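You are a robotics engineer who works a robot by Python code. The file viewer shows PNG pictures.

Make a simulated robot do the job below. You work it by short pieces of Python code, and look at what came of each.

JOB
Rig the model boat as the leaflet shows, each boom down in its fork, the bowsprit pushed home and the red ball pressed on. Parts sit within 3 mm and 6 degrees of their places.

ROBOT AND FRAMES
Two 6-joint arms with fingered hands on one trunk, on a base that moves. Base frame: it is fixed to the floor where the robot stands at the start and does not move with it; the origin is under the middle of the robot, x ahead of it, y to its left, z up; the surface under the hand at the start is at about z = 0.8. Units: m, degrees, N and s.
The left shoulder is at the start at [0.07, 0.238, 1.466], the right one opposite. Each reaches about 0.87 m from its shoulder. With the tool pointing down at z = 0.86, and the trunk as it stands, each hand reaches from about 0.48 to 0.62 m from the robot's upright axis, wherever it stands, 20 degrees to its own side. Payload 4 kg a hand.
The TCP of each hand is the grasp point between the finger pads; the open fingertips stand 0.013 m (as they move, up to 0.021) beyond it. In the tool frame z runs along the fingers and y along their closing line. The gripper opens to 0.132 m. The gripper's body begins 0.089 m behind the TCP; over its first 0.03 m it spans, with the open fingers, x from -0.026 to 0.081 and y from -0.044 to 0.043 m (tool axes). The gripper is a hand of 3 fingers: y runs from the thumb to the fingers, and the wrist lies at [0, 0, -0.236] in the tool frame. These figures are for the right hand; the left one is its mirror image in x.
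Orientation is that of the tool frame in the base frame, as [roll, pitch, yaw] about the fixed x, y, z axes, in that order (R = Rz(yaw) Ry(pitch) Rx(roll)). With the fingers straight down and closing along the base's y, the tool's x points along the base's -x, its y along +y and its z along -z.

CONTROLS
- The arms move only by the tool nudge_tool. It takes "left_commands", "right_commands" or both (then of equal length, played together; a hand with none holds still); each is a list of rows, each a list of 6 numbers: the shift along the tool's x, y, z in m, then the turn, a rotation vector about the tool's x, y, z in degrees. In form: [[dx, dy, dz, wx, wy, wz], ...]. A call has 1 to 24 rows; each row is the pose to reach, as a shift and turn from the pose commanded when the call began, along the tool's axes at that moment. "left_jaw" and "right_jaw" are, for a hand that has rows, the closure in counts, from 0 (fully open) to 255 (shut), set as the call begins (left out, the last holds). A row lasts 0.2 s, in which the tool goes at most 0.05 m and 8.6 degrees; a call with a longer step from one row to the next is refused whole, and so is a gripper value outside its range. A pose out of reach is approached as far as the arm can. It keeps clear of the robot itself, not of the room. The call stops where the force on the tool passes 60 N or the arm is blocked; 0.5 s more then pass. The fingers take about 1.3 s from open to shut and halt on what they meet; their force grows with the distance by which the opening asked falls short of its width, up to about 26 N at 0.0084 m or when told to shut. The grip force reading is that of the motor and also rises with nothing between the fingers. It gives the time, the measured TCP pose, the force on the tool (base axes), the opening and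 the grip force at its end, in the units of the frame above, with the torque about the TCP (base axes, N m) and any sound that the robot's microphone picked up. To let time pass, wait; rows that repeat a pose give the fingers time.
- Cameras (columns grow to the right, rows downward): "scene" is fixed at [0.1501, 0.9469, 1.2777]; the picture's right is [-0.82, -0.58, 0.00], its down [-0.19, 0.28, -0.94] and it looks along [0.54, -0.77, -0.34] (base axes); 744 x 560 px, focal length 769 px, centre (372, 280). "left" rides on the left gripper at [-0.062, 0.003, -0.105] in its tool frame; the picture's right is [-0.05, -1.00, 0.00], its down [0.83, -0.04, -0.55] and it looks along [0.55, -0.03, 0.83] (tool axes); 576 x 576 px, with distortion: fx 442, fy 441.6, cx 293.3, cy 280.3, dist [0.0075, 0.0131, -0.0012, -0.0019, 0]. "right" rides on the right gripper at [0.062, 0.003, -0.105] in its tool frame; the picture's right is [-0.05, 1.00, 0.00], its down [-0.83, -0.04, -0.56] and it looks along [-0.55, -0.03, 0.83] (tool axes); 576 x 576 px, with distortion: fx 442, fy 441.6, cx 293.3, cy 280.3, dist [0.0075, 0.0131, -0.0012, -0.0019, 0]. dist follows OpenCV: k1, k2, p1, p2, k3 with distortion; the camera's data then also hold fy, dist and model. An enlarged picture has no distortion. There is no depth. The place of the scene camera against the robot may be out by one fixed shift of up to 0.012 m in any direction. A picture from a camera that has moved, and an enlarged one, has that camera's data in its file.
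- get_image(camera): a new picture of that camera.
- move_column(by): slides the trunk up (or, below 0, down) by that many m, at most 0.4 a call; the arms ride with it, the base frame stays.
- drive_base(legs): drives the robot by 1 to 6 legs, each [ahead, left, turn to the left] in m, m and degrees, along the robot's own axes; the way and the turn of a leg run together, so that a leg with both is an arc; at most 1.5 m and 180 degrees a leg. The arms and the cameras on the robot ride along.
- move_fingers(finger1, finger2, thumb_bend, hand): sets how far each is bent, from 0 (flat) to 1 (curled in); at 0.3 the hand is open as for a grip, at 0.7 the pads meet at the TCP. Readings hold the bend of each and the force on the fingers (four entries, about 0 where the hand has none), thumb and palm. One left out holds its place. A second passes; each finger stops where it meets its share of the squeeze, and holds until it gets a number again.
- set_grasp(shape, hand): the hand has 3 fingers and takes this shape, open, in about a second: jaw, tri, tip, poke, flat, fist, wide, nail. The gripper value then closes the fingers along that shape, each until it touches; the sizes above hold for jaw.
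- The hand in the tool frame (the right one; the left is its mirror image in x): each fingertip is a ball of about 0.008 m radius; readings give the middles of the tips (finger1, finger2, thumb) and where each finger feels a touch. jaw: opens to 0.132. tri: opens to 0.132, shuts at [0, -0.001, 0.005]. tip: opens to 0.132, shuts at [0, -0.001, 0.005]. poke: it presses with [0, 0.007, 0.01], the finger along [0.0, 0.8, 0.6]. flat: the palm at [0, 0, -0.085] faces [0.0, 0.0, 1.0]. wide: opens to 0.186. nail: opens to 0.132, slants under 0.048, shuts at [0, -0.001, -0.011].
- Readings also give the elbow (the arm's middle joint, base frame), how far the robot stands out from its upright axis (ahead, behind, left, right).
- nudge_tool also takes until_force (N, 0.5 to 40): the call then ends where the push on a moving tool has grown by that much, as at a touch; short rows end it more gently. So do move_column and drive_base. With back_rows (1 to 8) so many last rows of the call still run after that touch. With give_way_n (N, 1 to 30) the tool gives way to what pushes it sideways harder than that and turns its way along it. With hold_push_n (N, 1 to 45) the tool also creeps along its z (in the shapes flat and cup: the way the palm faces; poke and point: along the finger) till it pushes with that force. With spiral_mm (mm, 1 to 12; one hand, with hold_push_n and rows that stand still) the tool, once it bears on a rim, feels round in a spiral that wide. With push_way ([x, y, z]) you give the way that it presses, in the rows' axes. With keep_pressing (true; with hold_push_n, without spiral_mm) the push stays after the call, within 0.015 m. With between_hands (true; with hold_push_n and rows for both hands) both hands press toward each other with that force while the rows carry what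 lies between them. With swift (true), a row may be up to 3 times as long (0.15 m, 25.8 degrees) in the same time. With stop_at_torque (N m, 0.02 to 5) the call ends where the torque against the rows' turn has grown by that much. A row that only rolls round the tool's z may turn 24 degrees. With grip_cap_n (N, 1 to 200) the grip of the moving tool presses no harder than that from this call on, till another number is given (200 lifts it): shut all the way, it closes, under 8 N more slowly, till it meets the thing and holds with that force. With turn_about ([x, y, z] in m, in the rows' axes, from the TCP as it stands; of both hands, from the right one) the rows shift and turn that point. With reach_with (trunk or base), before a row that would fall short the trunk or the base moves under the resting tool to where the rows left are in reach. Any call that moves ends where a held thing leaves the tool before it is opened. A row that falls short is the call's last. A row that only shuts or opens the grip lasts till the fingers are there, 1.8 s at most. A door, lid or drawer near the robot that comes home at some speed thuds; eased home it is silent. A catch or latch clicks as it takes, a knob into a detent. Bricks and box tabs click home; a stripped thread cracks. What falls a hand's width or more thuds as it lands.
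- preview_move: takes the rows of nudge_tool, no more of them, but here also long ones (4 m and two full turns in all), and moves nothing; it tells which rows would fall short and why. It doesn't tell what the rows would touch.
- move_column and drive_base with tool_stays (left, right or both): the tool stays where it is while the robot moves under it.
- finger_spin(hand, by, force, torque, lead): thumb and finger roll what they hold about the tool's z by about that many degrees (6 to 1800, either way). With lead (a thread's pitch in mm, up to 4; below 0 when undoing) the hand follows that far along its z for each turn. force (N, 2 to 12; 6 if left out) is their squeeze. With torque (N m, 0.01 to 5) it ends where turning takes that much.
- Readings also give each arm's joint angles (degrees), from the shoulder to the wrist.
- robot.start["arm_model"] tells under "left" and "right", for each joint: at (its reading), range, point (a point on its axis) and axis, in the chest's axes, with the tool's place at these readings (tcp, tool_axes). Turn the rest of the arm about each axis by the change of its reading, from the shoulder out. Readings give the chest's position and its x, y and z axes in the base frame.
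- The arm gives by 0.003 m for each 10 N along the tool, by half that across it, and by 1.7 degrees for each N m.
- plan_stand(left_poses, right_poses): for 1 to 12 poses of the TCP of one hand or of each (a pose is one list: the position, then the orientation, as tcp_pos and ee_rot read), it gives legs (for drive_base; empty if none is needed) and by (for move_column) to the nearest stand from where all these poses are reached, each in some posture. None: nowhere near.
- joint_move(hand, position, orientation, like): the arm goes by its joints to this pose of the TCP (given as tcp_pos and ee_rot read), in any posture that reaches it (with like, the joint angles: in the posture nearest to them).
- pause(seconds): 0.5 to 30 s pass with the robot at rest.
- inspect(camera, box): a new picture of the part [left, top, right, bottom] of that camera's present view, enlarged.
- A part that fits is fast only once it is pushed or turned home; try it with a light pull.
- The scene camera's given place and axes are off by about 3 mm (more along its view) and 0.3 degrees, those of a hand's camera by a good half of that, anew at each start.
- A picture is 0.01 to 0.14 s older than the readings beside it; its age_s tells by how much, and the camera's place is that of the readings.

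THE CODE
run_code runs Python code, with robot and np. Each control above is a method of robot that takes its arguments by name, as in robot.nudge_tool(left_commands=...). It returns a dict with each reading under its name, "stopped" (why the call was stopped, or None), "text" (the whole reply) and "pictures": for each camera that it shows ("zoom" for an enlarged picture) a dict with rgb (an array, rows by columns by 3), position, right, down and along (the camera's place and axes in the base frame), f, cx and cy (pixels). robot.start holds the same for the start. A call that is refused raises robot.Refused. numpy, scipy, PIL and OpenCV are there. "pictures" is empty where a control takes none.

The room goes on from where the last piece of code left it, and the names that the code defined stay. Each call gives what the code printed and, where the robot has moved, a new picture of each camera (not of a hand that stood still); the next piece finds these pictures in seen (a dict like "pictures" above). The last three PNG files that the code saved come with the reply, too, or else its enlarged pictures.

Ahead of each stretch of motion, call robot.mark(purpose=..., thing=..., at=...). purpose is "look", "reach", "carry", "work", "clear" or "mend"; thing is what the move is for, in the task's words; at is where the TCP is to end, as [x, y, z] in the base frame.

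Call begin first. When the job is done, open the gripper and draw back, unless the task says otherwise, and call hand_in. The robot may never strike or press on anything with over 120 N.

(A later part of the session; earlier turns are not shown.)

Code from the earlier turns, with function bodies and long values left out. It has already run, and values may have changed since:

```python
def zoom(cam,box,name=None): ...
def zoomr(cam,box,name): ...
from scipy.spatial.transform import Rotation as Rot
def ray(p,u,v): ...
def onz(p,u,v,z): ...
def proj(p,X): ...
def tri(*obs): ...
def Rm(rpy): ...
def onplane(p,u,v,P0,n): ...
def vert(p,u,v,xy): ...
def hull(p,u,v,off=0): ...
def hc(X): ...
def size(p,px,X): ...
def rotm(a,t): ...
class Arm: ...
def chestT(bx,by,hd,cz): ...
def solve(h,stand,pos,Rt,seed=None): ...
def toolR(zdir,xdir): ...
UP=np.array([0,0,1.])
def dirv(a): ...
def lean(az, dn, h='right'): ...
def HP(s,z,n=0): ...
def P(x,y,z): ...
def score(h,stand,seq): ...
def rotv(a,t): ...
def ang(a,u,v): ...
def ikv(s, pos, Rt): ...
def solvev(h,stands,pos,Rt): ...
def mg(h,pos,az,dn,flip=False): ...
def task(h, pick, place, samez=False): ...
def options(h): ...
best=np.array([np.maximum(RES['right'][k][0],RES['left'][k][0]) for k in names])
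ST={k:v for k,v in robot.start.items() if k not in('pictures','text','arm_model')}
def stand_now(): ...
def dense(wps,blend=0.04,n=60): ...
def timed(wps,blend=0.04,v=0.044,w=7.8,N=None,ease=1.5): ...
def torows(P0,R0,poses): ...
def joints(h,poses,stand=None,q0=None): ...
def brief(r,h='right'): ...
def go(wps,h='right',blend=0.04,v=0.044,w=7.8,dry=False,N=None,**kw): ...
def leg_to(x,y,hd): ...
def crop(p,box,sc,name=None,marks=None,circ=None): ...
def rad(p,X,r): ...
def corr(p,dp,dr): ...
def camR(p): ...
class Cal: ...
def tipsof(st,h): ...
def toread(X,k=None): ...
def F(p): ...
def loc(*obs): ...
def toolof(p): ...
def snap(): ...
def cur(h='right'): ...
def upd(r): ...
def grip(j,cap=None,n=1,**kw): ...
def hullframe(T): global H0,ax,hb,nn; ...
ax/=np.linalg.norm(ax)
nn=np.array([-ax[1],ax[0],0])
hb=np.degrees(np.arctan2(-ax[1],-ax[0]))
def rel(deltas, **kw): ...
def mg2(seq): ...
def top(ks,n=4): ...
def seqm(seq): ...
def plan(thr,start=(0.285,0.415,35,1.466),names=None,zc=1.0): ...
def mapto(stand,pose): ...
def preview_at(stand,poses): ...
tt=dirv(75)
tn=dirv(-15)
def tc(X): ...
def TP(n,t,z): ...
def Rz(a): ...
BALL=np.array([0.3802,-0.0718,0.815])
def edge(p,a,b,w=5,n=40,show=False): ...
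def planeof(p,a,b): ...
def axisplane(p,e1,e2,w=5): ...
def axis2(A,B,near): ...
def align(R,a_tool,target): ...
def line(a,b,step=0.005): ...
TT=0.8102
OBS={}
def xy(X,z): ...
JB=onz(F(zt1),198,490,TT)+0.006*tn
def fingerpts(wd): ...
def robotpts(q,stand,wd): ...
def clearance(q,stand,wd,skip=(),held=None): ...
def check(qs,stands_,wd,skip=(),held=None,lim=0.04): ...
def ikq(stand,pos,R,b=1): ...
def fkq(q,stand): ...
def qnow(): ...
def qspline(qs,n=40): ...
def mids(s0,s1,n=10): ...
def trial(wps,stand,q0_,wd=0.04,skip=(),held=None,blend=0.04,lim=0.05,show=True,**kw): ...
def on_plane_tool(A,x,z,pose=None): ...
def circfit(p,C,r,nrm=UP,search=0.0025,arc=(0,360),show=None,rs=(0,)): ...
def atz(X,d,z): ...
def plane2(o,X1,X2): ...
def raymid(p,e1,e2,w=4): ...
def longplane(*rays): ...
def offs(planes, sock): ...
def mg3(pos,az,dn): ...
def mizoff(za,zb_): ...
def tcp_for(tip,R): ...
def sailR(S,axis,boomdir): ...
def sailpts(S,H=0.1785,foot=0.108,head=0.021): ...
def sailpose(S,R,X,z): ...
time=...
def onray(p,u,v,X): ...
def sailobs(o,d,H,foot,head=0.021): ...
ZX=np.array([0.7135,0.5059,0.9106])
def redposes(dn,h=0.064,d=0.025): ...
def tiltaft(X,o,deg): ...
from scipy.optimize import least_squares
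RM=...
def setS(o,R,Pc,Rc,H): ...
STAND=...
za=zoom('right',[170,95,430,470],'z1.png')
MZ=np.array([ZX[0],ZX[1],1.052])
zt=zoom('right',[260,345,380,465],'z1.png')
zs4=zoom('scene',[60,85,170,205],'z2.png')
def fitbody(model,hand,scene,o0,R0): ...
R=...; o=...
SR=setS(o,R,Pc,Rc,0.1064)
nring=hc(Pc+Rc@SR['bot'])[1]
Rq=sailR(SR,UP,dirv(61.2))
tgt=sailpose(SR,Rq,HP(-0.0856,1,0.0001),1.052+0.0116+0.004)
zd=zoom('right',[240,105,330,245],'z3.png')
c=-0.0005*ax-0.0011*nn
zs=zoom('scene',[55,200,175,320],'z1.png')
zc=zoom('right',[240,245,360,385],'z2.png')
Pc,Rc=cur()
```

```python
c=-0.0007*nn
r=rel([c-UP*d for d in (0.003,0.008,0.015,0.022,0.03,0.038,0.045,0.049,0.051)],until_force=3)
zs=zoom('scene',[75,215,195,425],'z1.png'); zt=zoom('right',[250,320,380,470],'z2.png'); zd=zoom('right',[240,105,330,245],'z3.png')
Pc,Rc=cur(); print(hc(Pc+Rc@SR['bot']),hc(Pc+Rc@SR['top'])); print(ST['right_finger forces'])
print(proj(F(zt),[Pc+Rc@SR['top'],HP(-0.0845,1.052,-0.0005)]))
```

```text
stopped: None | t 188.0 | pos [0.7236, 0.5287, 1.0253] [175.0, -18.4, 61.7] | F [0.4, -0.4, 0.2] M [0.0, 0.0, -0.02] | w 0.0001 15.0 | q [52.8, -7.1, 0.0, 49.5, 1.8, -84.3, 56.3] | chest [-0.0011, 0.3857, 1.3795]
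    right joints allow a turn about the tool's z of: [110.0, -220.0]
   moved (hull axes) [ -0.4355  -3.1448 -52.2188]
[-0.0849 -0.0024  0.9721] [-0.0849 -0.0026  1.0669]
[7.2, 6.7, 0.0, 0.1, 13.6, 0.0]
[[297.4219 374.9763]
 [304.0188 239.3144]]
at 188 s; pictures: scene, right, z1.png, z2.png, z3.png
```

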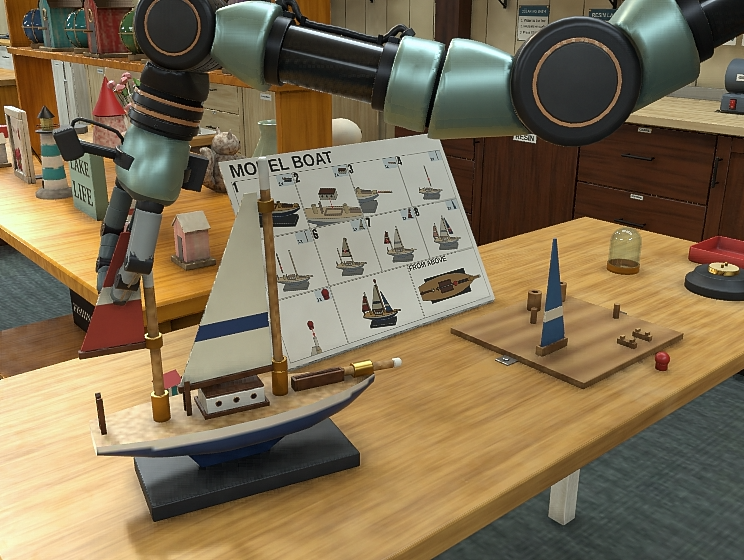

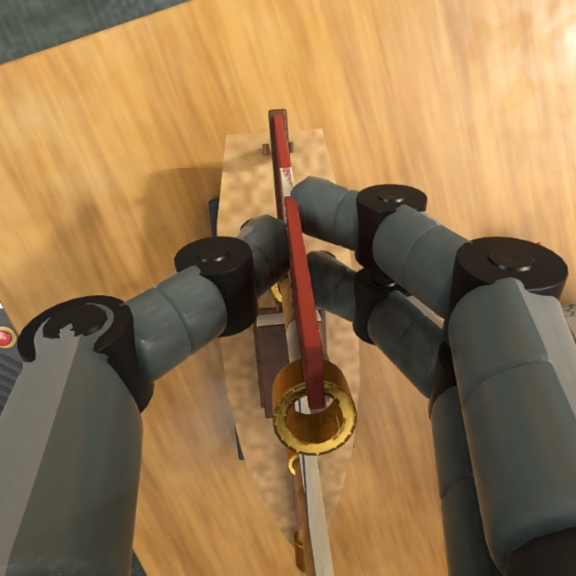

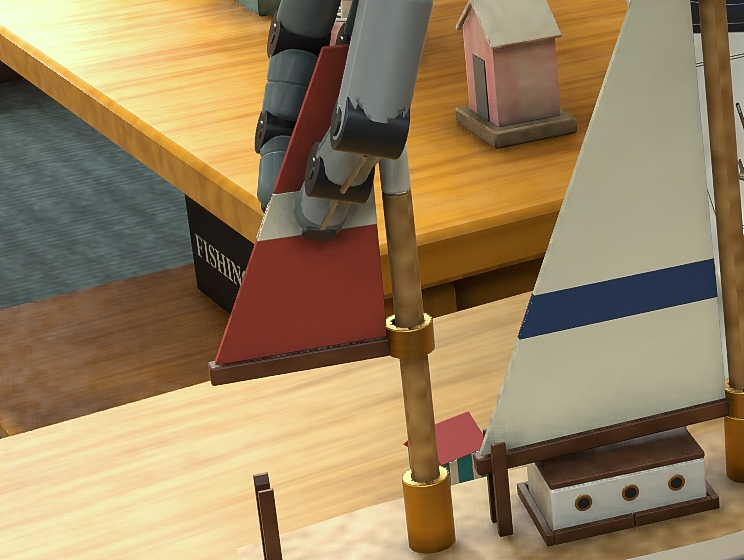

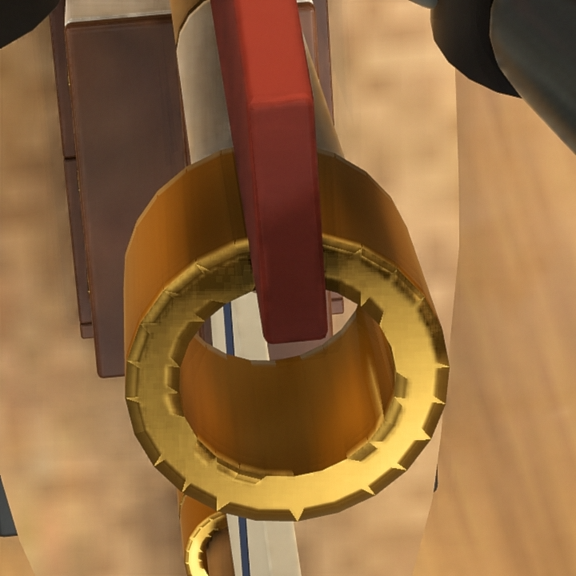

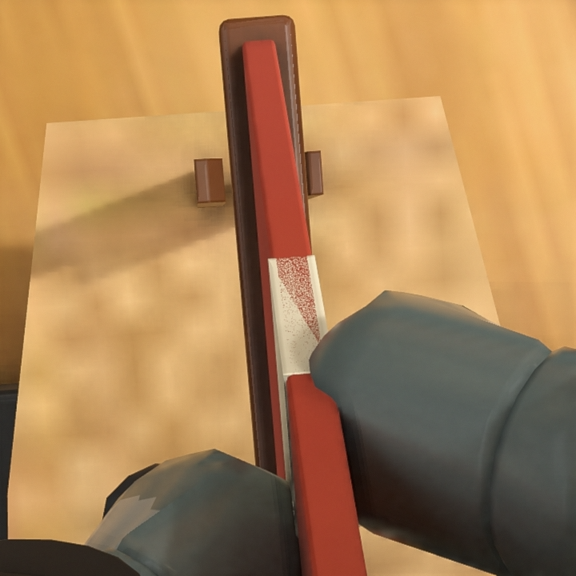

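```python
zr=(Pc+Rc@SR['top'])[2]
T=onz(F(zt),287,376,zr); print('top ring',hc(T))
for uv in [((178+308)/2,50),(265,155)]:
    print('cap',hc(onplane(F(zt),*uv,HP(hc(T)[0],1,0),ax)))
zbm=zr-0.1064+0.0073
print('boom end',hc(onz(F(zd),257,17,zbm)),'prongs',hc(onz(F(zd),206,181,0.9205)),hc(onz(F(zd),313,173,0.9205)))
print('scene top',hc(onplane(F(zs),410,322,HP(0,1,-0.001),nn)))
```

```text
top ring [-0.0849 -0.0032  1.0669]
cap [-0.0849 -0.0016  1.022 ]
cap [-0.0849 -0.0017  1.0408]
boom end [-0.1531 -0.0024  0.9678] prongs [-0.1406 -0.008   0.9205] [-0.1407  0.0046  0.9205]
scene top [-0.084  -0.001   0.9719]
at 188 s; pictures: none, as the robot has not moved
```

```python
c=0.0011*nn
dz=[0.0005,0.002,0.005,0.009,0.015,0.022,0.03,0.036,0.04,0.043,0.046,0.048,0.05,0.052,0.054]
r=rel([c-UP*d for d in dz],until_force=3)
zs=zoom('scene',[75,215,215,435],'z1.png'); zs2=zoom('scene',[85,360,195,440],'z2.png'); zd=zoom('right',[240,105,330,245],'z3.png')
Pc,Rc=cur(); print(hc(Pc+Rc@SR['bot']),hc(Pc+Rc@SR['top'])); print(ST['right_finger forces'])
```

```text
stopped: stopped in row 15 (right hand): the force on the tool changed by as much as was asked; the commanded pose now lies on the row's line, as far along as the tool got | t 192.1 | pos [0.7258, 0.5281, 0.9745] [175.0, -18.4, 61.7] | F [0.0, 1.1, 1.7] M [0.0, 0.04, 0.01] | w 0.0001 15.4 | q [52.4, -6.6, 0.0, 41.0, 2.3, -75.4, 55.5] | chest [-0.0013, 0.3858, 1.3795]
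    right joints allow a turn about the tool's z of: [110.0, -220.0] / stopped in row 15 (right hand): the force on the tool changed by as much as was asked; the commanded pose now lies on the row's line, as far along as the tool got
   moved (hull axes) [ -0.6937   1.8284 -50.2002]
[-0.0854 -0.0005  0.922 ] [-0.0857 -0.0009  1.0168]
[7.3, 7.1, 0.0, 0.1, 14.4, 0.0]
at 192 s; pictures: scene, right, z1.png, z2.png, z3.png
```

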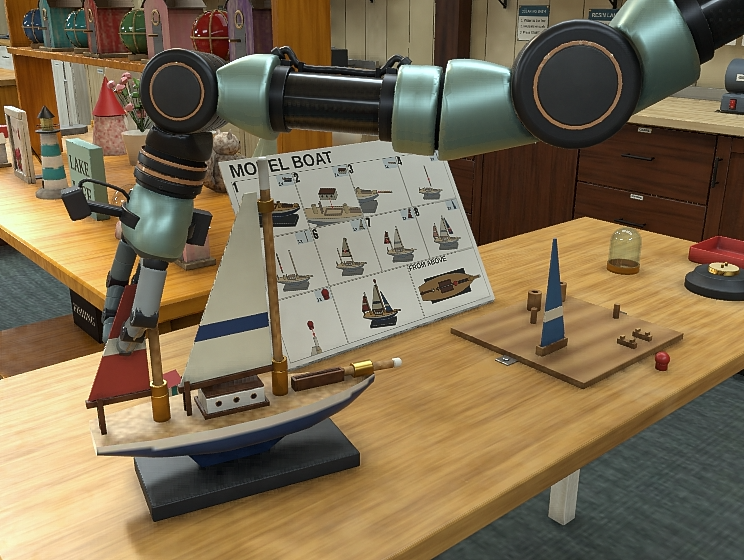

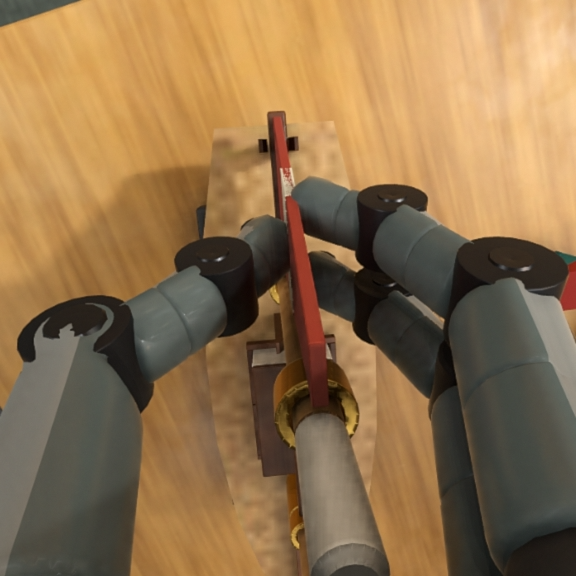

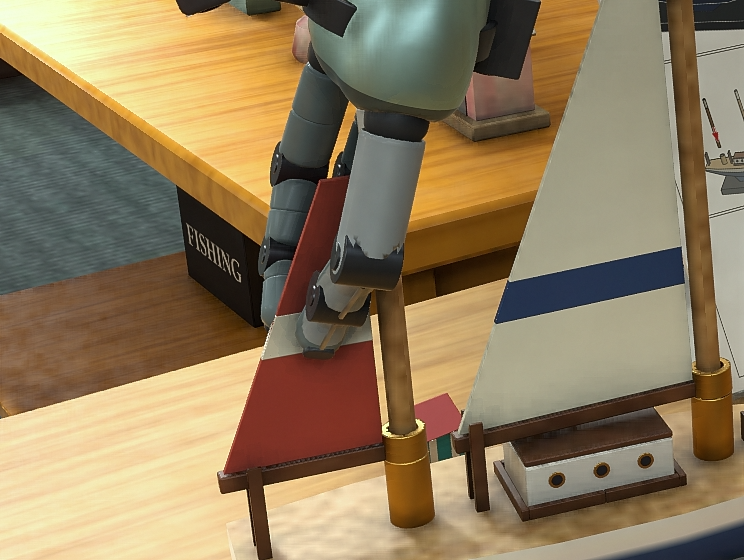

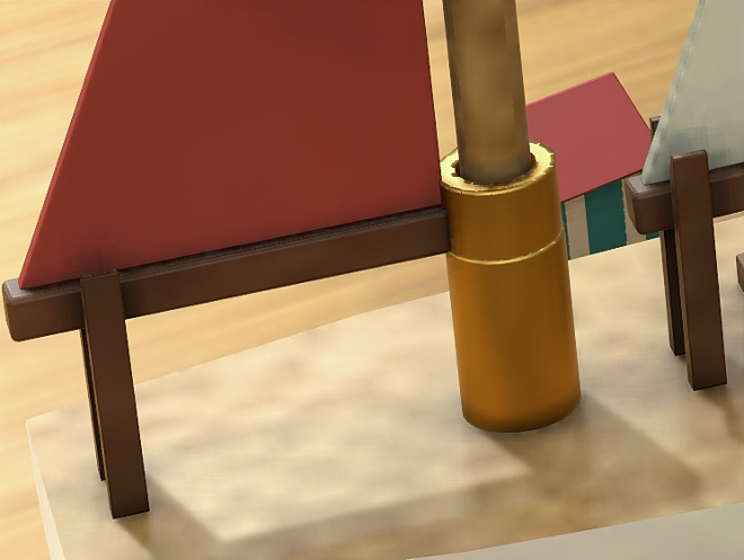

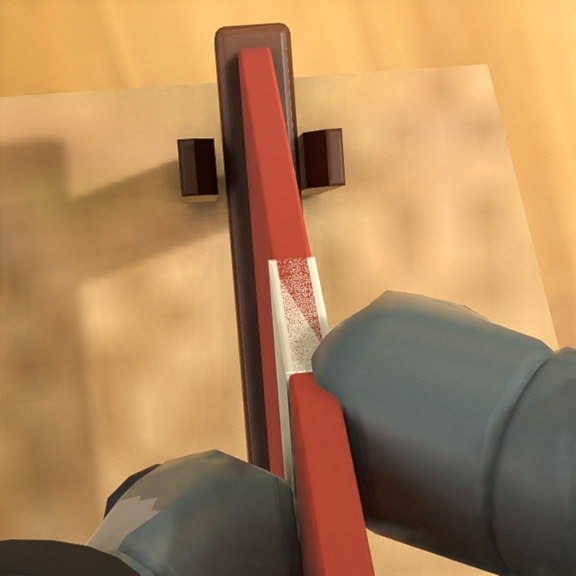

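```python
OBS['red']=(tiltaft(sailobs(ZX,-ax,0.1154,0.068,0.02),ZX,2.5),0.003); OBS['redrings']=(np.array([ZX+UP*0.006,ZX+UP*0.1-0.004*ax]),0.009)
OBS['miz']=(tiltaft(OBS['miz'][0],HP(-0.0843,0.897,0),1.0),0.007)
print(tc(OBS['jib'][0]).min(0) if np.ndim(tc(OBS['jib'][0]))>1 else '', JB, tc(JB))
MTOP=HP(0.031,1.1323,-0.0003)
def jibposes(dn,h=0.075,d=0.016):
    Ra=lean(75,dn); Pa=tcp_for(TP(0.504,0.140-d,0.812+h),Ra); Rb=lean(hb,dn); Pb=tcp_for(HP(0.0585+d,0.884+h,0),Rb); return (Pa,Ra),(Pb,Rb)
def best(st,poses,q0=[30,20,70,50,-80,20]):
    J=joints('right',poses,st,q0); return J
for st in [(-0.09,0.28,15,1.38),(-0.06,0.30,12,1.38),(-0.07,0.29,18,1.38),(-0.04,0.30,15,1.38)]:
    print(st)
    for dn in (25,35,45):
        a,b=jibposes(dn); J=best(st,[(a[0]-0.06*a[1][:,2],a[1]),a,(b[0]+UP*0.03,b[1]),b]); print(' jib',dn,J[[0,1,3]].round(0).astype(int).tolist())
    for dn in (65,75,85):
        o1=[];o2=[]
        for az_ in (15,35,55,75,95):
            R_=lean(az_,dn); J=best(st,[(tcp_for(BALL,R_),R_)])[0]; o1.append((az_,int(J[-1]),int(J[1])))
            J=best(st,[(tcp_for(MTOP+UP*0.035,R_),R_)])[0]; o2.append((az_,int(J[-1]),int(J[1]),int(J[4])))
        print(' ball',dn,o1,'|',o2)
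```

```text
Traceback (most recent call last):
  File "code165", line 3, in <module>
    print(tc(OBS['jib'][0]).min(0) if np.ndim(tc(OBS['jib'][0]))>1 else '', JB, tc(JB))
                                              ~~^^^^^^^^^^^^^^^
  File "code47", line 9, in tc
    def tc(X): return np.array([X@tn,X@tt,X[2]])
                      ~~~~~~~~^^^^^^^^^^^^^^^^^^
ValueError: setting an array element with a sequence. The requested array has an inhomogeneous shape after 1 dimensions. The detected shape was (3,) + inhomogeneous part.
at 192 s; pictures: none, as the robot has not moved
```

```python
print(JB, tc(JB))
MTOP=HP(0.031,1.1323,-0.0003)
def jibposes(dn,h=0.075,d=0.016):
    Ra=lean(75,dn); Pa=tcp_for(TP(0.504,0.140-d,0.812+h),Ra); Rb=lean(hb,dn); Pb=tcp_for(HP(0.0585+d,0.884+h,0),Rb); return (Pa,Ra),(Pb,Rb)
def bestJ(st,poses,q0=[30,20,70,50,-80,20]):
    J=joints('right',poses,st,q0); return J
for st in [(-0.09,0.28,15,1.38),(-0.06,0.30,12,1.38),(-0.07,0.29,18,1.38),(-0.04,0.30,15,1.38)]:
    print(st)
    for dn in (25,35,45):
        a,b=jibposes(dn); J=bestJ(st,[(a[0]-0.06*a[1][:,2],a[1]),a,(b[0]+UP*0.03,b[1]),b]); print(' jib',dn,J[[0,1,3]].round(0).astype(int).tolist())
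    for dn in (65,75,85):
        o1=[];o2=[]
        for az_ in (15,35,55,75,95):
            R_=lean(az_,dn); J=bestJ(st,[(tcp_for(BALL,R_),R_)])[0]; o1.append((az_,int(J[-1]),int(J[1])))
            J=bestJ(st,[(tcp_for(MTOP+UP*0.035,R_),R_)])[0]; o2.append((az_,int(J[-1]),int(J[1]),int(J[4])))
        print(' ball',dn,o1,'|',o2)
```

```text
[0.5258 0.0053 0.8102] [0.5065 0.1412 0.8102]
(-0.09, 0.28, 15, 1.38)
 jib 25 [[32, 43, 11, 100, -94, -36, -99], [33, 38, 11, 98, -89, -36, -99], [31, 2, 53, 64, -49, 15, 25]]
 jib 35 [[14, 47, 44, 103, -83, -17, 32], [18, 40, 40, 97, -79, -18, 36], [33, 1, 57, 47, -55, 28, 24]]
 jib 45 [[9, 49, 60, 96, -77, -3, 38], [13, 41, 54, 88, -76, -5, 39], [37, -1, 56, 34, -63, 37, 22]]
 ball 65 [(15, 33, 49), (35, 34, 52), (55, 39, 53), (75, 47, 50), (95, 41, 47)] | [(15, 5, -17, -90), (35, 8, -14, -91), (55, 12, -10, -91), (75, 15, -7, -86), (95, -99, -5, -88)]
 ball 75 [(15, 40, 47), (35, 41, 49), (55, 44, 49), (75, 49, 48), (95, 42, 46)] | [(15, -99, -15, -82), (35, -99, -13, -82), (55, -99, -11, -83), (75, -99, -10, -87), (95, -99, -9, -91)]
 ball 85 [(15, 42, 42), (35, 43, 43), (55, 42, 43), (75, 40, 43), (95, 38, 42)] | [(15, -99, -15, -92), (35, -99, -14, -92), (55, -99, -13, -93), (75, -99, -13, -94), (95, -99, -13, -95)]
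(-0.06, 0.3, 12, 1.38)
 jib 25 [[32, 42, 11, 98, -95, -38, -99], [31, 37, 14, 98, -90, -36, 12], [26, 1, 61, 61, -52, 17, 24]]
 jib 35 [[12, 47, 47, 103, -84, -17, 31], [15, 40, 45, 97, -80, -17, 35], [28, -1, 65, 45, -59, 29, 22]]
 jib 45 [[7, 50, 62, 96, -78, -4, 37], [11, 41, 58, 88, -77, -5, 38], [32, -4, 64, 32, -66, 37, 19]]
 ball 65 [(15, 30, 50), (35, 32, 53), (55, 37, 53), (75, 46, 51), (95, 41, 47)] | [(15, 1, -21, -95), (35, 5, -17, -96), (55, 9, -13, -97), (75, 12, -10, -96), (95, -99, -8, -88)]
 ball 75 [(15, 38, 48), (35, 39, 50), (55, 42, 50), (75, 47, 49), (95, 42, 46)] | [(15, 3, -19, -97), (35, 6, -16, -97), (55, 8, -14, -96), (75, 10, -12, -91), (95, -99, -11, -92)]
 ball 85 [(15, 43, 43), (35, 43, 44), (55, 42, 44), (75, 41, 44), (95, 38, 43)] | [(15, -99, -17, -92), (35, -99, -16, -92), (55, -99, -16, -93), (75, -99, -15, -94), (95, -99, -15, -95)]
(-0.07, 0.29, 18, 1.38)
 jib 25 [[19, 47, 20, 111, -93, -35, 18], [17, 42, 26, 111, -86, -32, 24], [22, 7, 66, 64, -50, 21, 30]]
 jib 35 [[1, 53, 50, 116, -78, -18, 37], [6, 46, 48, 108, -76, -17, 39], [25, 5, 69, 48, -57, 33, 28]]
 jib 45 [[-5, 58, 65, 110, -70, -6, 45], [2, 48, 61, 99, -70, -5, 45], [29, 3, 69, 35, -66, 41, 26]]
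 ball 65 [(15, 21, 58), (35, 21, 61), (55, 26, 61), (75, 34, 58), (95, 45, 54)] | [(15, 7, -15, -98), (35, 11, -11, -99), (55, 15, -7, -99), (75, 14, -3, -100), (95, 18, -2, -96)]
 ball 75 [(15, 28, 57), (35, 28, 59), (55, 31, 59), (75, 36, 57), (95, 42, 54)] | [(15, 9, -13, -101), (35, 11, -11, -101), (55, 13, -8, -101), (75, 15, -6, -99), (95, -99, -5, -92)]
 ball 85 [(15, 38, 52), (35, 38, 53), (55, 39, 53), (75, 41, 53), (95, 42, 52)] | [(15, -99, -11, -92), (35, -99, -10, -92), (55, -99, -10, -93), (75, -99, -9, -94), (95, -99, -9, -95)]
(-0.04, 0.3, 15, 1.38)
 jib 25 [[11, 47, 32, 116, -90, -30, 25], [11, 42, 37, 112, -85, -28, 30], [19, 4, 72, 61, -52, 22, 27]]
 jib 35 [[-2, 53, 55, 116, -77, -17, 38], [3, 45, 54, 108, -75, -16, 40], [21, 2, 75, 45, -60, 33, 25]]
 jib 45 [[-8, 58, 69, 110, -69, -5, 46], [-1, 48, 66, 98, -70, -4, 45], [25, -1, 75, 32, -69, 41, 22]]
 ball 65 [(15, 19, 57), (35, 20, 61), (55, 25, 61), (75, 33, 58), (95, 43, 54)] | [(15, 1, -21, -100), (35, 6, -16, -102), (55, 11, -11, -103), (75, 10, -8, -104), (95, 10, -5, -104)]
 ball 75 [(15, 27, 56), (35, 27, 58), (55, 30, 59), (75, 35, 57), (95, 41, 54)] | [(15, 4, -18, -105), (35, 7, -15, -105), (55, 8, -13, -106), (75, 9, -10, -105), (95, 11, -9, -103)]
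 ball 85 [(15, 36, 51), (35, 37, 52), (55, 37, 52), (75, 39, 52), (95, 41, 51)] | [(15, 7, -15, -103), (35, 8, -14, -103), (55, 9, -13, -103), (75, 9, -13, -101), (95, -99, -12, -95)]
at 192 s; pictures: none, as the robot has not moved
```

```python
st=(-0.075,0.29,17,1.38)
ja,jb=jibposes(38)
pre0=(ja[0]-0.075*dirv(75)+UP*0.14,ja[1]); print(pre0[0])
m0=mapto(st,pre0); print(m0[0])
Pc,Rc=cur()
def slerp(Ra,Rb,f): return Rot.from_rotvec(f*Rot.from_matrix(Rb@Ra.T).as_rotvec()).as_matrix()@Ra
W=[(Pc+UP*0.06,Rc),(Pc+UP*0.17+0.01*nn,Rc),(np.array([0.74,0.33,1.16]),slerp(Rc,m0[1],0.4)),m0]
ps,J=trial([cur()]+W,stand_now(),qnow(),wd=0.043,blend=0.05,lim=0.07)
s0=np.array(stand_now()); SS=np.array([s0+(np.array(st)-s0)*f for f in np.linspace(0,1,25)])
check(np.tile(J[-1],(25,1)),SS,0.043,(),None,0.08)
t=robot.preview_move(right_commands=torows(*cur(),ps))['text']; print(t[:100]); print(leg_to(*st[:3]))
```

```text
[ 0.4981 -0.0873  1.0285]
[0.6031 0.0586 1.028 ]
17 rows; min margin 10.7 max j2 75.0 max dq [10.  9.  8. 15.  8. 14.]
[[  52.   -7.   44.    2.  -78.   56.   16.]
 [  59.   -7.   55.    3.  -95.   57.   16.]
 [  51.   11.   74.   26. -104.   51.   11.]
 [  36.   36.   84.   60.  -96.   47.   19.]
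 [   9.   62.   85.   98.  -73.   29.   42.]
 [ -15.   74.   68.  136.  -70.  -11.   28.]]
  clearance mm: {'miz': (12, 0), 'redrings': (16, 1), 'red': (17, 0), 'white': (20, 0), 'main': (36, 6), 'whiterings': (44, 0), 'fittings': (62, 0)}
  clearance mm: {'jib': (33, 12)}
every row is in reach
right fingertips at the last pose, as now bent (base frame): [[0.61, 0.067, 1.
[-0.10073881658553327, -0.06337421129545223, -5.100000000000001]
at 192 s; pictures: scene
```

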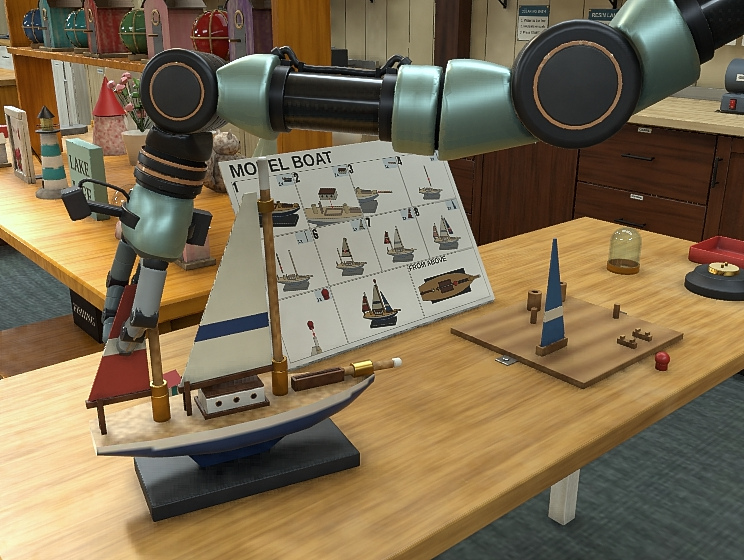

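```python
ja,jb=jibposes(40)
pre0=(ja[0]-0.025*dirv(75)+UP*0.145,ja[1]); m0=mapto(st,pre0); print(pre0[0],m0[0])
W=[(Pc+UP*0.06,Rc),(Pc+UP*0.17+0.01*nn,Rc),(np.array([0.74,0.34,1.16]),slerp(Rc,m0[1],0.4)),m0]
ps,J=trial([cur()]+W,stand_now(),qnow(),wd=0.043,blend=0.05,lim=0.07,v=0.04)
check(np.tile(J[-1],(25,1)),SS,0.043,(),None,0.08)
t=robot.preview_move(right_commands=torows(*cur(),ps))['text']; print(t[:100])
if 'every row is in reach' in t:
    robot.mark(purpose='clear',thing='red sail',at=[float(x) for x in W[1][0]])
    r=grip(175,n=1)
zs2=zoom('scene',[85,360,195,440],'z2.png')
```

```text
[ 0.511  -0.0389  1.0337] [0.6117 0.1079 1.0332]
18 rows; min margin 10.6 max j2 72.0 max dq [ 9.  8.  7. 13.  8. 11.]
[[  52.   -7.   44.    2.  -78.   56.   16.]
 [  58.   -7.   53.    2.  -93.   57.   16.]
 [  54.    5.   70.   18. -104.   52.   11.]
 [  37.   33.   84.   57.  -98.   47.   17.]
 [  14.   56.   87.   89.  -77.   35.   38.]
 [ -13.   72.   77.  128.  -65.   -1.   36.]]
  clearance mm: {'miz': (11, 0), 'redrings': (14, 1), 'red': (17, 0), 'white': (20, 0), 'main': (36, 7), 'whiterings': (44, 0), 'fittings': (60, 0)}
  clearance mm: {'jib': (42, 18)}
every row is in reach
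right fingertips at the last pose, as now bent (base frame): [[0.619, 0.117, 1
stopped: None | t 193.4 | pos [0.7259, 0.5279, 0.9737] [175.0, -18.4, 61.7] | F [-1.1, -0.1, -0.1] M [-0.03, -0.02, 0.0] | w 0.0407 0.0 | q [52.3, -6.6, 0.0, 41.0, 2.3, -75.4, 55.5] | chest [-0.0011, 0.3857, 1.3795]
    right joints allow a turn about the tool's z of: [110.0, -220.0]
   fingers [0.1, 0.2, 0.1, 0.0, 0.0, 0.0] [[0.0122, 0.0279, 0.0047], [-0.0115, 0.0276, 0.0049], [-0.0005, -0.0286, 0.004]] [0.58, 0.58, 0.58]
at 193 s; pictures: scene, right, z2.png
```

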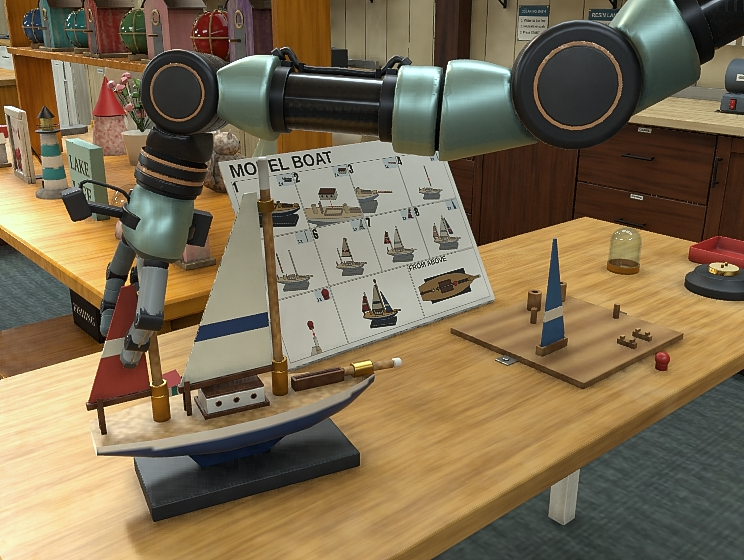

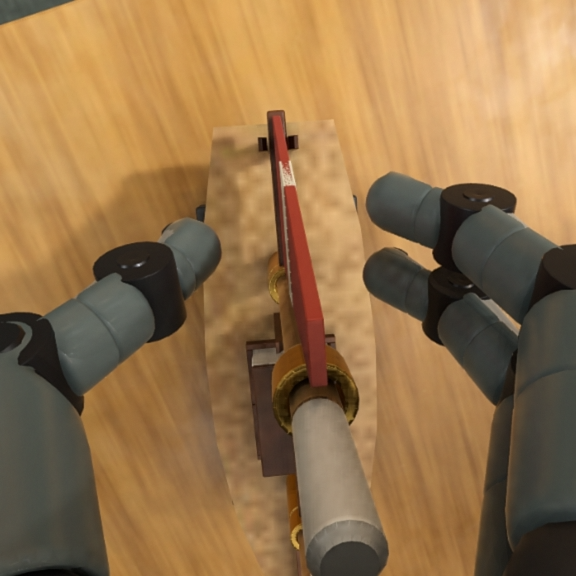

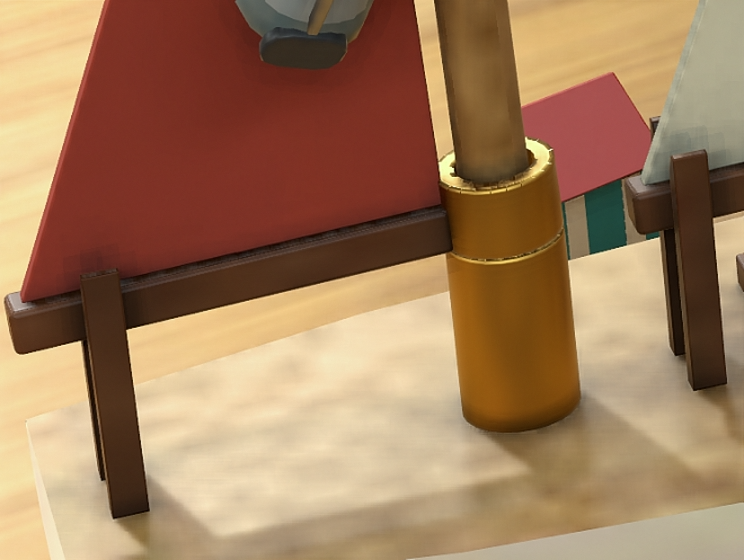

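```python
Pc,Rc=cur()
W[0]=(Pc+UP*0.06,Rc); W[1]=(Pc+UP*0.17+0.01*nn,Rc)
r=go(W,blend=0.05,v=0.04)
print(cur()[0]-m0[0])
if not r['stopped'] and np.linalg.norm(cur()[0]-m0[0])<0.012:
    robot.mark(purpose='reach',thing='blue jib',at=[float(x) for x in ja[0]])
    r=robot.drive_base(legs=[leg_to(*st[:3])]); STAND+=1; upd(r); brief(r); print(ST['robot x, y, heading'])
    time.sleep(1.2); snap(); print(cur()[0]-pre0[0])
```

```text
stopped: None | t 198.1 | pos [0.6099, 0.1088, 1.0289] [-179.7, -50.4, 79.5] | F [0.1, 0.3, 1.1] M [-0.01, 0.01, 0.0] | w 0.0411 0.0 | q [-10.0, 70.4, 0.0, 76.0, 126.0, -66.8, 0.3] | chest [-0.0003, 0.3831, 1.3796]
    right joints allow a turn about the tool's z of: [170.0, -170.0]
[-0.0011  0.0004 -0.0046]
stopped: None | t 200.0 | pos [0.5086, -0.038, 1.0297] [-179.7, -50.4, 74.6] | F [0.3, 0.9, -0.7] M [-0.03, 0.0, -0.04] | w 0.0411 0.0 | q [-10.0, 70.4, 0.0, 76.0, 126.0, -66.8, 0.3] | chest [-0.0757, 0.2912, 1.3795]
[-0.0759, 0.2909, 16.7]
[-0.0021  0.0019 -0.0035]
at 200 s; pictures: scene, right, left
```

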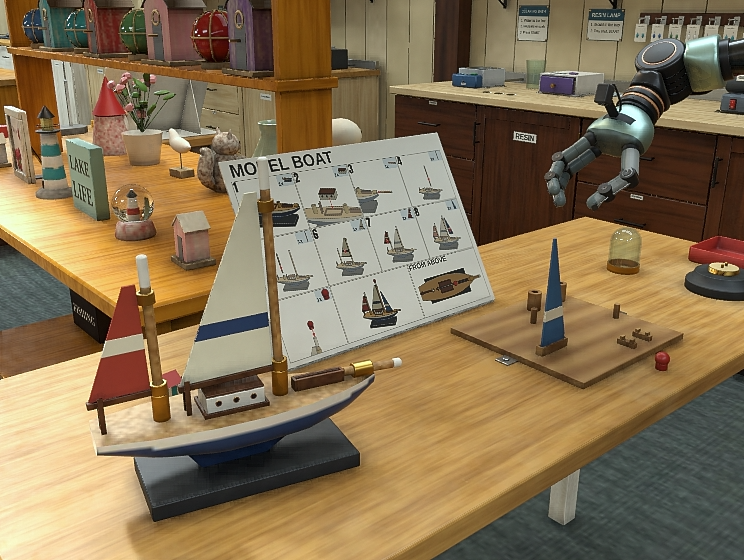

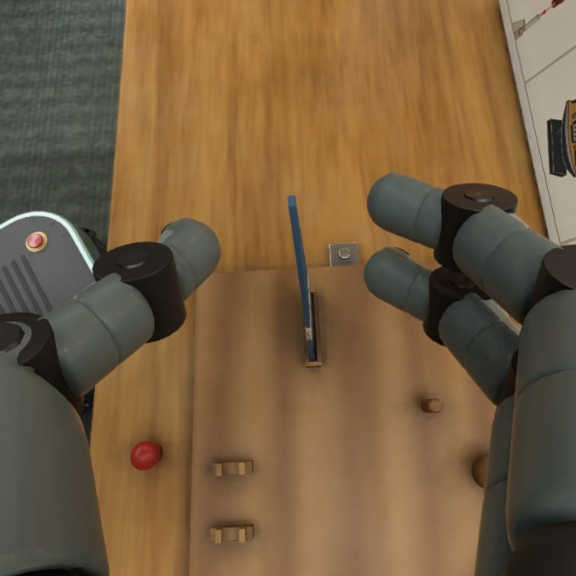

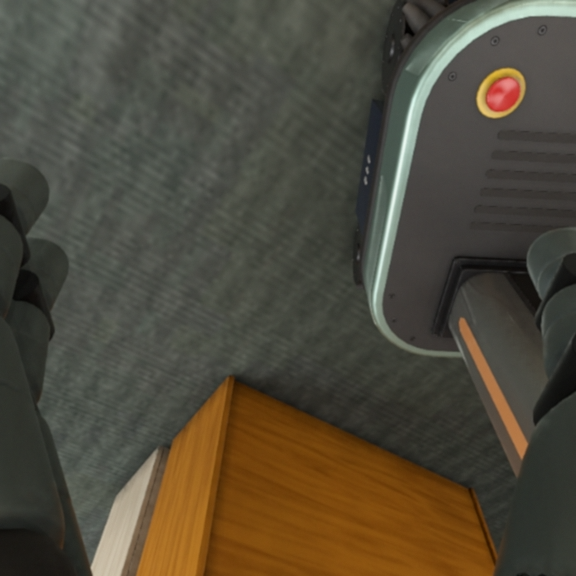

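```python
za=zoom('right',[210,185,400,375],'z1.png'); zs=zoom('scene',[505,232,605,362],'z2.png'); zl=zoom('scene',[345,190,490,335],'z3.png')
```

```text
at 200 s; pictures: z1.png, z2.png, z3.png
```

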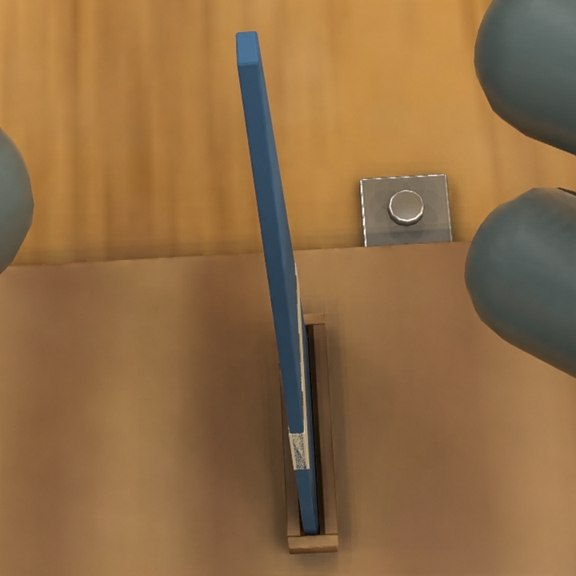

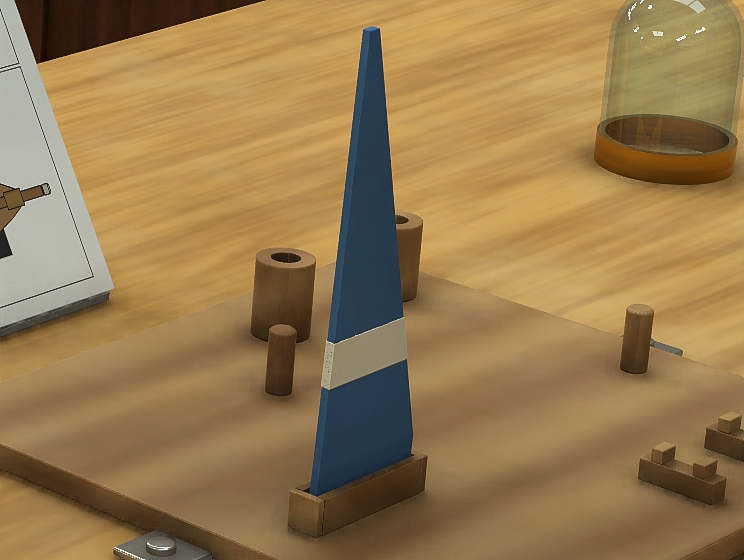

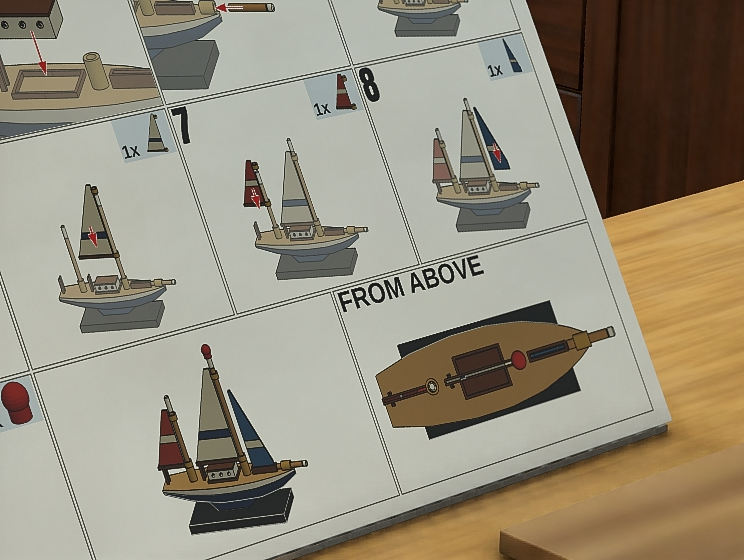

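```python
pts={'apexaft':((246.5,33),(367,29.5)),'apexfwd':((249,64),(377,27)),'bandhi':((296,432),(400,316)),'bandlo':((301,469),(404,358)),'footfwd':((310,532),(410,452))}
X={k:loc((za,*a),(zs,*b)) for k,(a,b) in pts.items()}
Xh={k:onz(F(za),*pts[k][0],X[k][2]) for k in pts}
for k in pts: print(k,tc(X[k]).round(4),tc(Xh[k]).round(4))
# plane of the jib
A_=np.array([Xh[k] for k in pts]); c0=A_.mean(0)
lean_=(tc(Xh['apexaft'])[0]-tc(Xh['footfwd'])[0])/(Xh['apexaft'][2]-Xh['footfwd'][2]); print('lean deg',np.degrees(lean_))
jn=tn-lean_*UP; jn/=np.linalg.norm(jn)
for nme,uv in (('aft bandhi',(330,342)),('aft bandlo',(326,388)),('aft foot',(315,493))): print(nme,tc(onplane(F(zs),*uv,X['footfwd'],jn)).round(4))
for uv in ((288,537),(337,535),(325,313)): print('holder',tc(onz(F(za),*uv,0.8235)).round(4))
print('right side band aft',tc(onz(F(za),296,264,X['bandhi'][2])).round(4), 'foot aft right',tc(onz(F(za),307,326,0.8235)).round(4))
```

```text
apexaft [0.4995 0.1401 0.9805] [0.4995 0.1402 0.9805]
apexfwd [0.4995 0.1354 0.9805] [0.4997 0.1355 0.9805]
bandhi [0.5032 0.1047 0.8766] [0.5032 0.1047 0.8766]
bandlo [0.5038 0.0997 0.8605] [0.5039 0.0997 0.8605]
footfwd [0.505  0.0903 0.8242] [0.5052 0.0905 0.8242]
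lean deg -2.0865295482853887
aft bandhi [0.5031 0.1407 0.8769]
aft bandlo [0.5036 0.14   0.8607]
aft foot [0.505  0.1394 0.8235]
holder [0.4999 0.0896 0.8235]
holder [0.5116 0.0896 0.8235]
holder [0.5115 0.1443 0.8235]
right side band aft [0.5048 0.1403 0.8766] foot aft right [0.5069 0.1411 0.8235]
at 200 s; pictures: none, as the robot has not moved
```

```python
dn=40; c_,s_=np.cos(np.radians(dn)),np.sin(np.radians(dn))
S0=dict(a=np.array([c_,0.01*c_+0.07*s_,-s_]),b=np.array([s_,0.01*s_-0.07*c_,c_]))
ja_=UP+lean_*tn; ja_/=np.linalg.norm(ja_); JO=TP(0.5056,0.140,TT)
Rj=sailR(S0,ja_,tt); Pj=tcp_for(JO+0.062*ja_-0.0185*tt,Rj)+0.0006*Rj[:,1]
Rjp=sailR(S0,UP,-ax); Pjp=tcp_for(HP(0.0585+0.0185,0.883+0.062,0),Rjp)
print(Pj,Rot.from_matrix(Rj).as_euler('xyz',degrees=True),Pjp)
W=[(Pj+0.07*ja_-0.01*tt,Rj),(Pj,Rj)]
ps,J=trial([cur()]+W,stand_now(),qnow(),wd=0.034,blend=0.03,lim=0.05,v=0.022)
t=robot.preview_move(right_commands=torows(*cur(),ps+[(Pjp+UP*0.03,Rjp),(Pjp,Rjp)]))['text']; print(t[:100])
Jp=joints('right',[(Pjp+UP*0.03,Rjp),(Pjp,Rjp)],stand_now(),J[-1,:6]); print(Jp.round(0)); check(Jp,stand_now(),0.004,('jib',),None,0.05)
if 'every row is in reach' in t:
    r=go(W,blend=0.03,v=0.022,right_jaw=190)
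    Pc,Rc=cur(); print(Rj.T@(Pc-Pj)*1000, np.degrees(Rot.from_matrix(Rj.T@Rc).as_rotvec()))
    za=zoom('right',[180,130,420,460],'z1.png'); zs=zoom('scene',[505,232,625,362],'z2.png')
```

```text
[ 0.5165 -0.0171  0.8739] [172.0832 -49.8283  78.36  ] [0.6332 0.3619 0.9467]
9 rows; min margin 38.4 max j2 70.0 max dq [3. 4. 5. 3. 1. 3.]
[[-11.  70.  77. 126. -66.  -0.  38.]
 [-10.  67.  76. 122. -65.  -1.  42.]
 [ -8.  60.  73. 116. -63.  -4.  48.]
 [ -7.  56.  70. 113. -63.  -6.  51.]
 [ -1.  49.  63. 107. -65. -11.  50.]
 [  3.  45.  56. 103. -67. -15.  48.]]
  clearance mm: {'jib': (8, 4)}
every row is in reach
right fingertips at the last pose, as now bent (base frame): [[0.664, 0.356, 0
[[ 26.   2.  73.  35. -61.  40.  25.]
 [ 26.   1.  67.  37. -57.  37.  24.]]
  clearance mm: {'main': (20, 1), 'fittings': (29, 1), 'whiterings': (30, 1), 'white': (30, 1), 'hull': (42, 1)}
stopped: None | t 202.3 | pos [0.5192, -0.0178, 0.8751] [172.2, -49.7, 78.4] | F [0.2, 0.0, 0.3] M [-0.01, 0.01, 0.02] | w 0.0321 0.1 | q [4.2, 44.9, 0.0, 54.7, 102.8, -67.5, -15.1] | chest [-0.0756, 0.2914, 1.3795]
    right joints allow a turn about the tool's z of: [180.0, -150.0]
[-0.8879  0.2427  1.2283] [ 0.2761 -0.1883 -0.0767]
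at 202 s; pictures: scene, right, z1.png, z2.png
```

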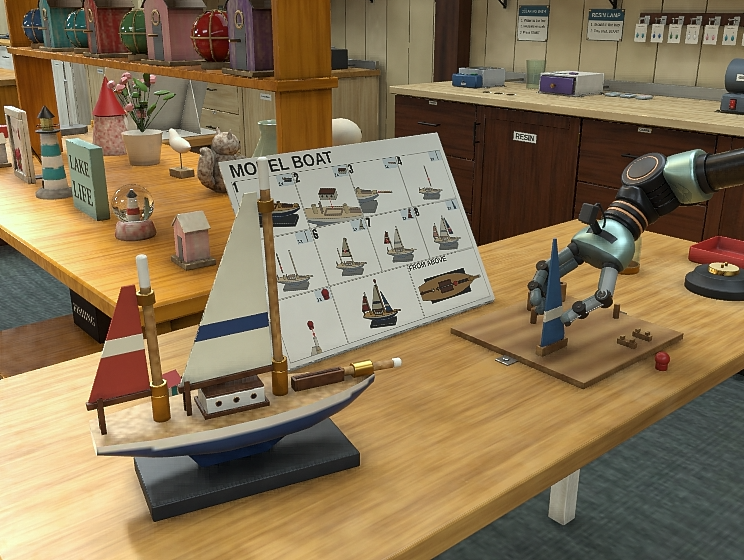

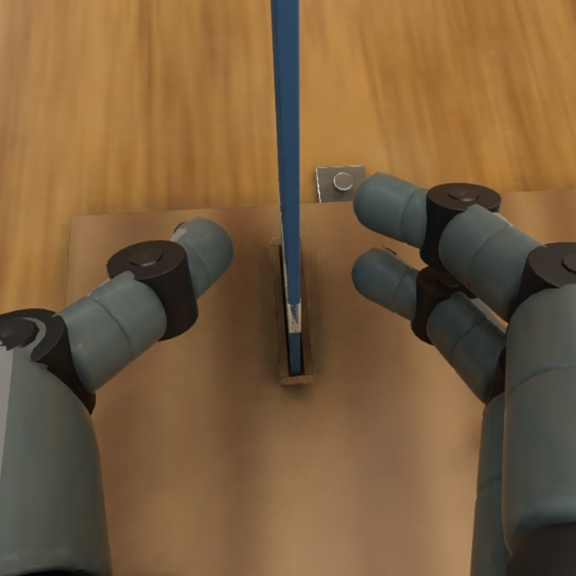

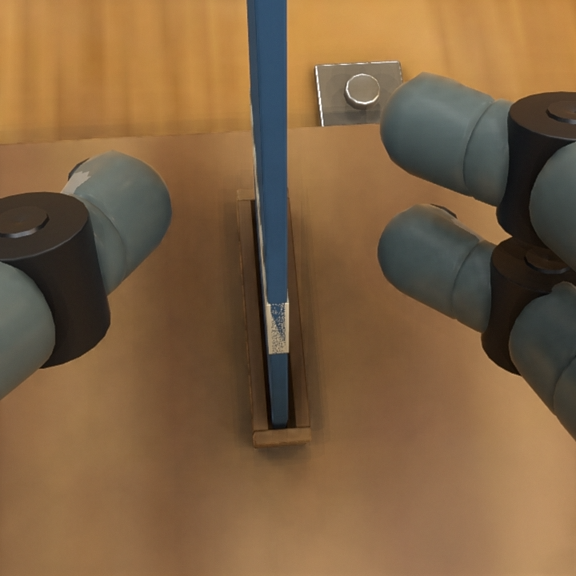

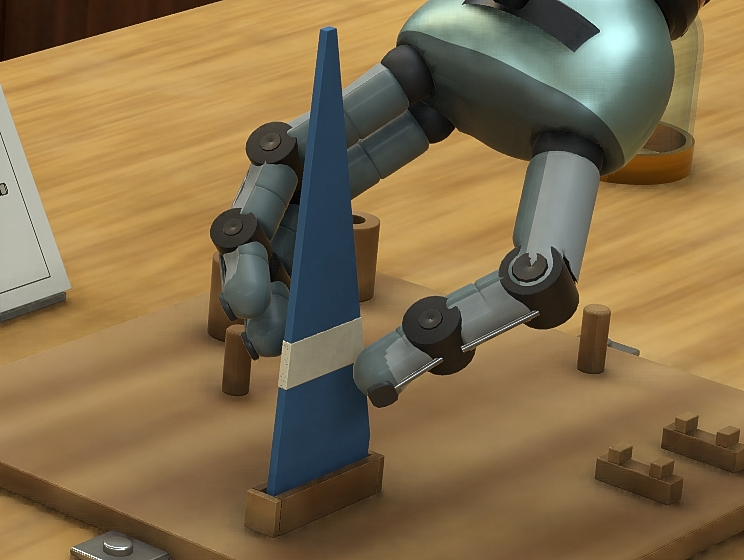

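```python
r=grip(255,15,n=2); print(ST['right_touch'])
ff=ST['right_finger forces']
if min(ff[0],ff[1])>4 and ff[4]>9:
    robot.mark(purpose='carry',thing='blue jib',at=[float(x) for x in Pjp])
    r=rel([ja_*z for z in (0.003,0.008,0.015,0.025,0.038,0.05)],until_force=4)
    print(ST['right_touch'],ST['right_finger forces'])
za=zoom('right',[200,130,400,400],'z1.png'); zs=zoom('scene',[505,192,625,342],'z2.png'); zt=zoom('right',[220,0,360,140],'z3.png')
```

```text
stopped: None | t 204.7 | pos [0.5196, -0.0181, 0.8746] [172.3, -49.7, 78.2] | F [-0.3, 1.1, 0.1] M [0.03, -0.01, -0.02] | w 0.0 14.9 | q [4.4, 44.8, 0.0, 54.3, 102.8, -67.6, -15.2] | chest [-0.0755, 0.2916, 1.3795]
    right joints allow a turn about the tool's z of: [180.0, -150.0]
   fingers [7.6, 6.8, 0.0, 0.1, 14.6, 0.0] [[0.0122, 0.0087, 0.005], [-0.0119, 0.007, 0.005], [0.0001, -0.0077, 0.0035]] [0.7, 0.7, 0.7]
[[0.0125, 0.0017, 0.0034], [-0.0098, 0.001, 0.0041], [0.0, -0.001, 0.0041]]
stopped: None | t 207.2 | pos [0.5165, -0.0176, 0.9236] [172.3, -49.7, 78.2] | F [-0.6, -0.5, 0.3] M [-0.01, 0.02, 0.01] | w 0.0 14.2 | q [-2.8, 52.2, 0.0, 67.1, 108.4, -64.4, -7.1] | chest [-0.0755, 0.2913, 1.3795]
    right joints allow a turn about the tool's z of: [180.0, -160.0]
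   moved (hull axes) [ 0.3619 -0.7145 51.8297]
[[0.0122, 0.0022, 0.0038], [-0.011, 0.0018, 0.004], [-0.0003, -0.0005, 0.0038]] [7.2, 7.4, 0.0, 0.1, 14.5, 0.0]
at 207 s; pictures: scene, right, z1.png, z2.png, z3.png
```

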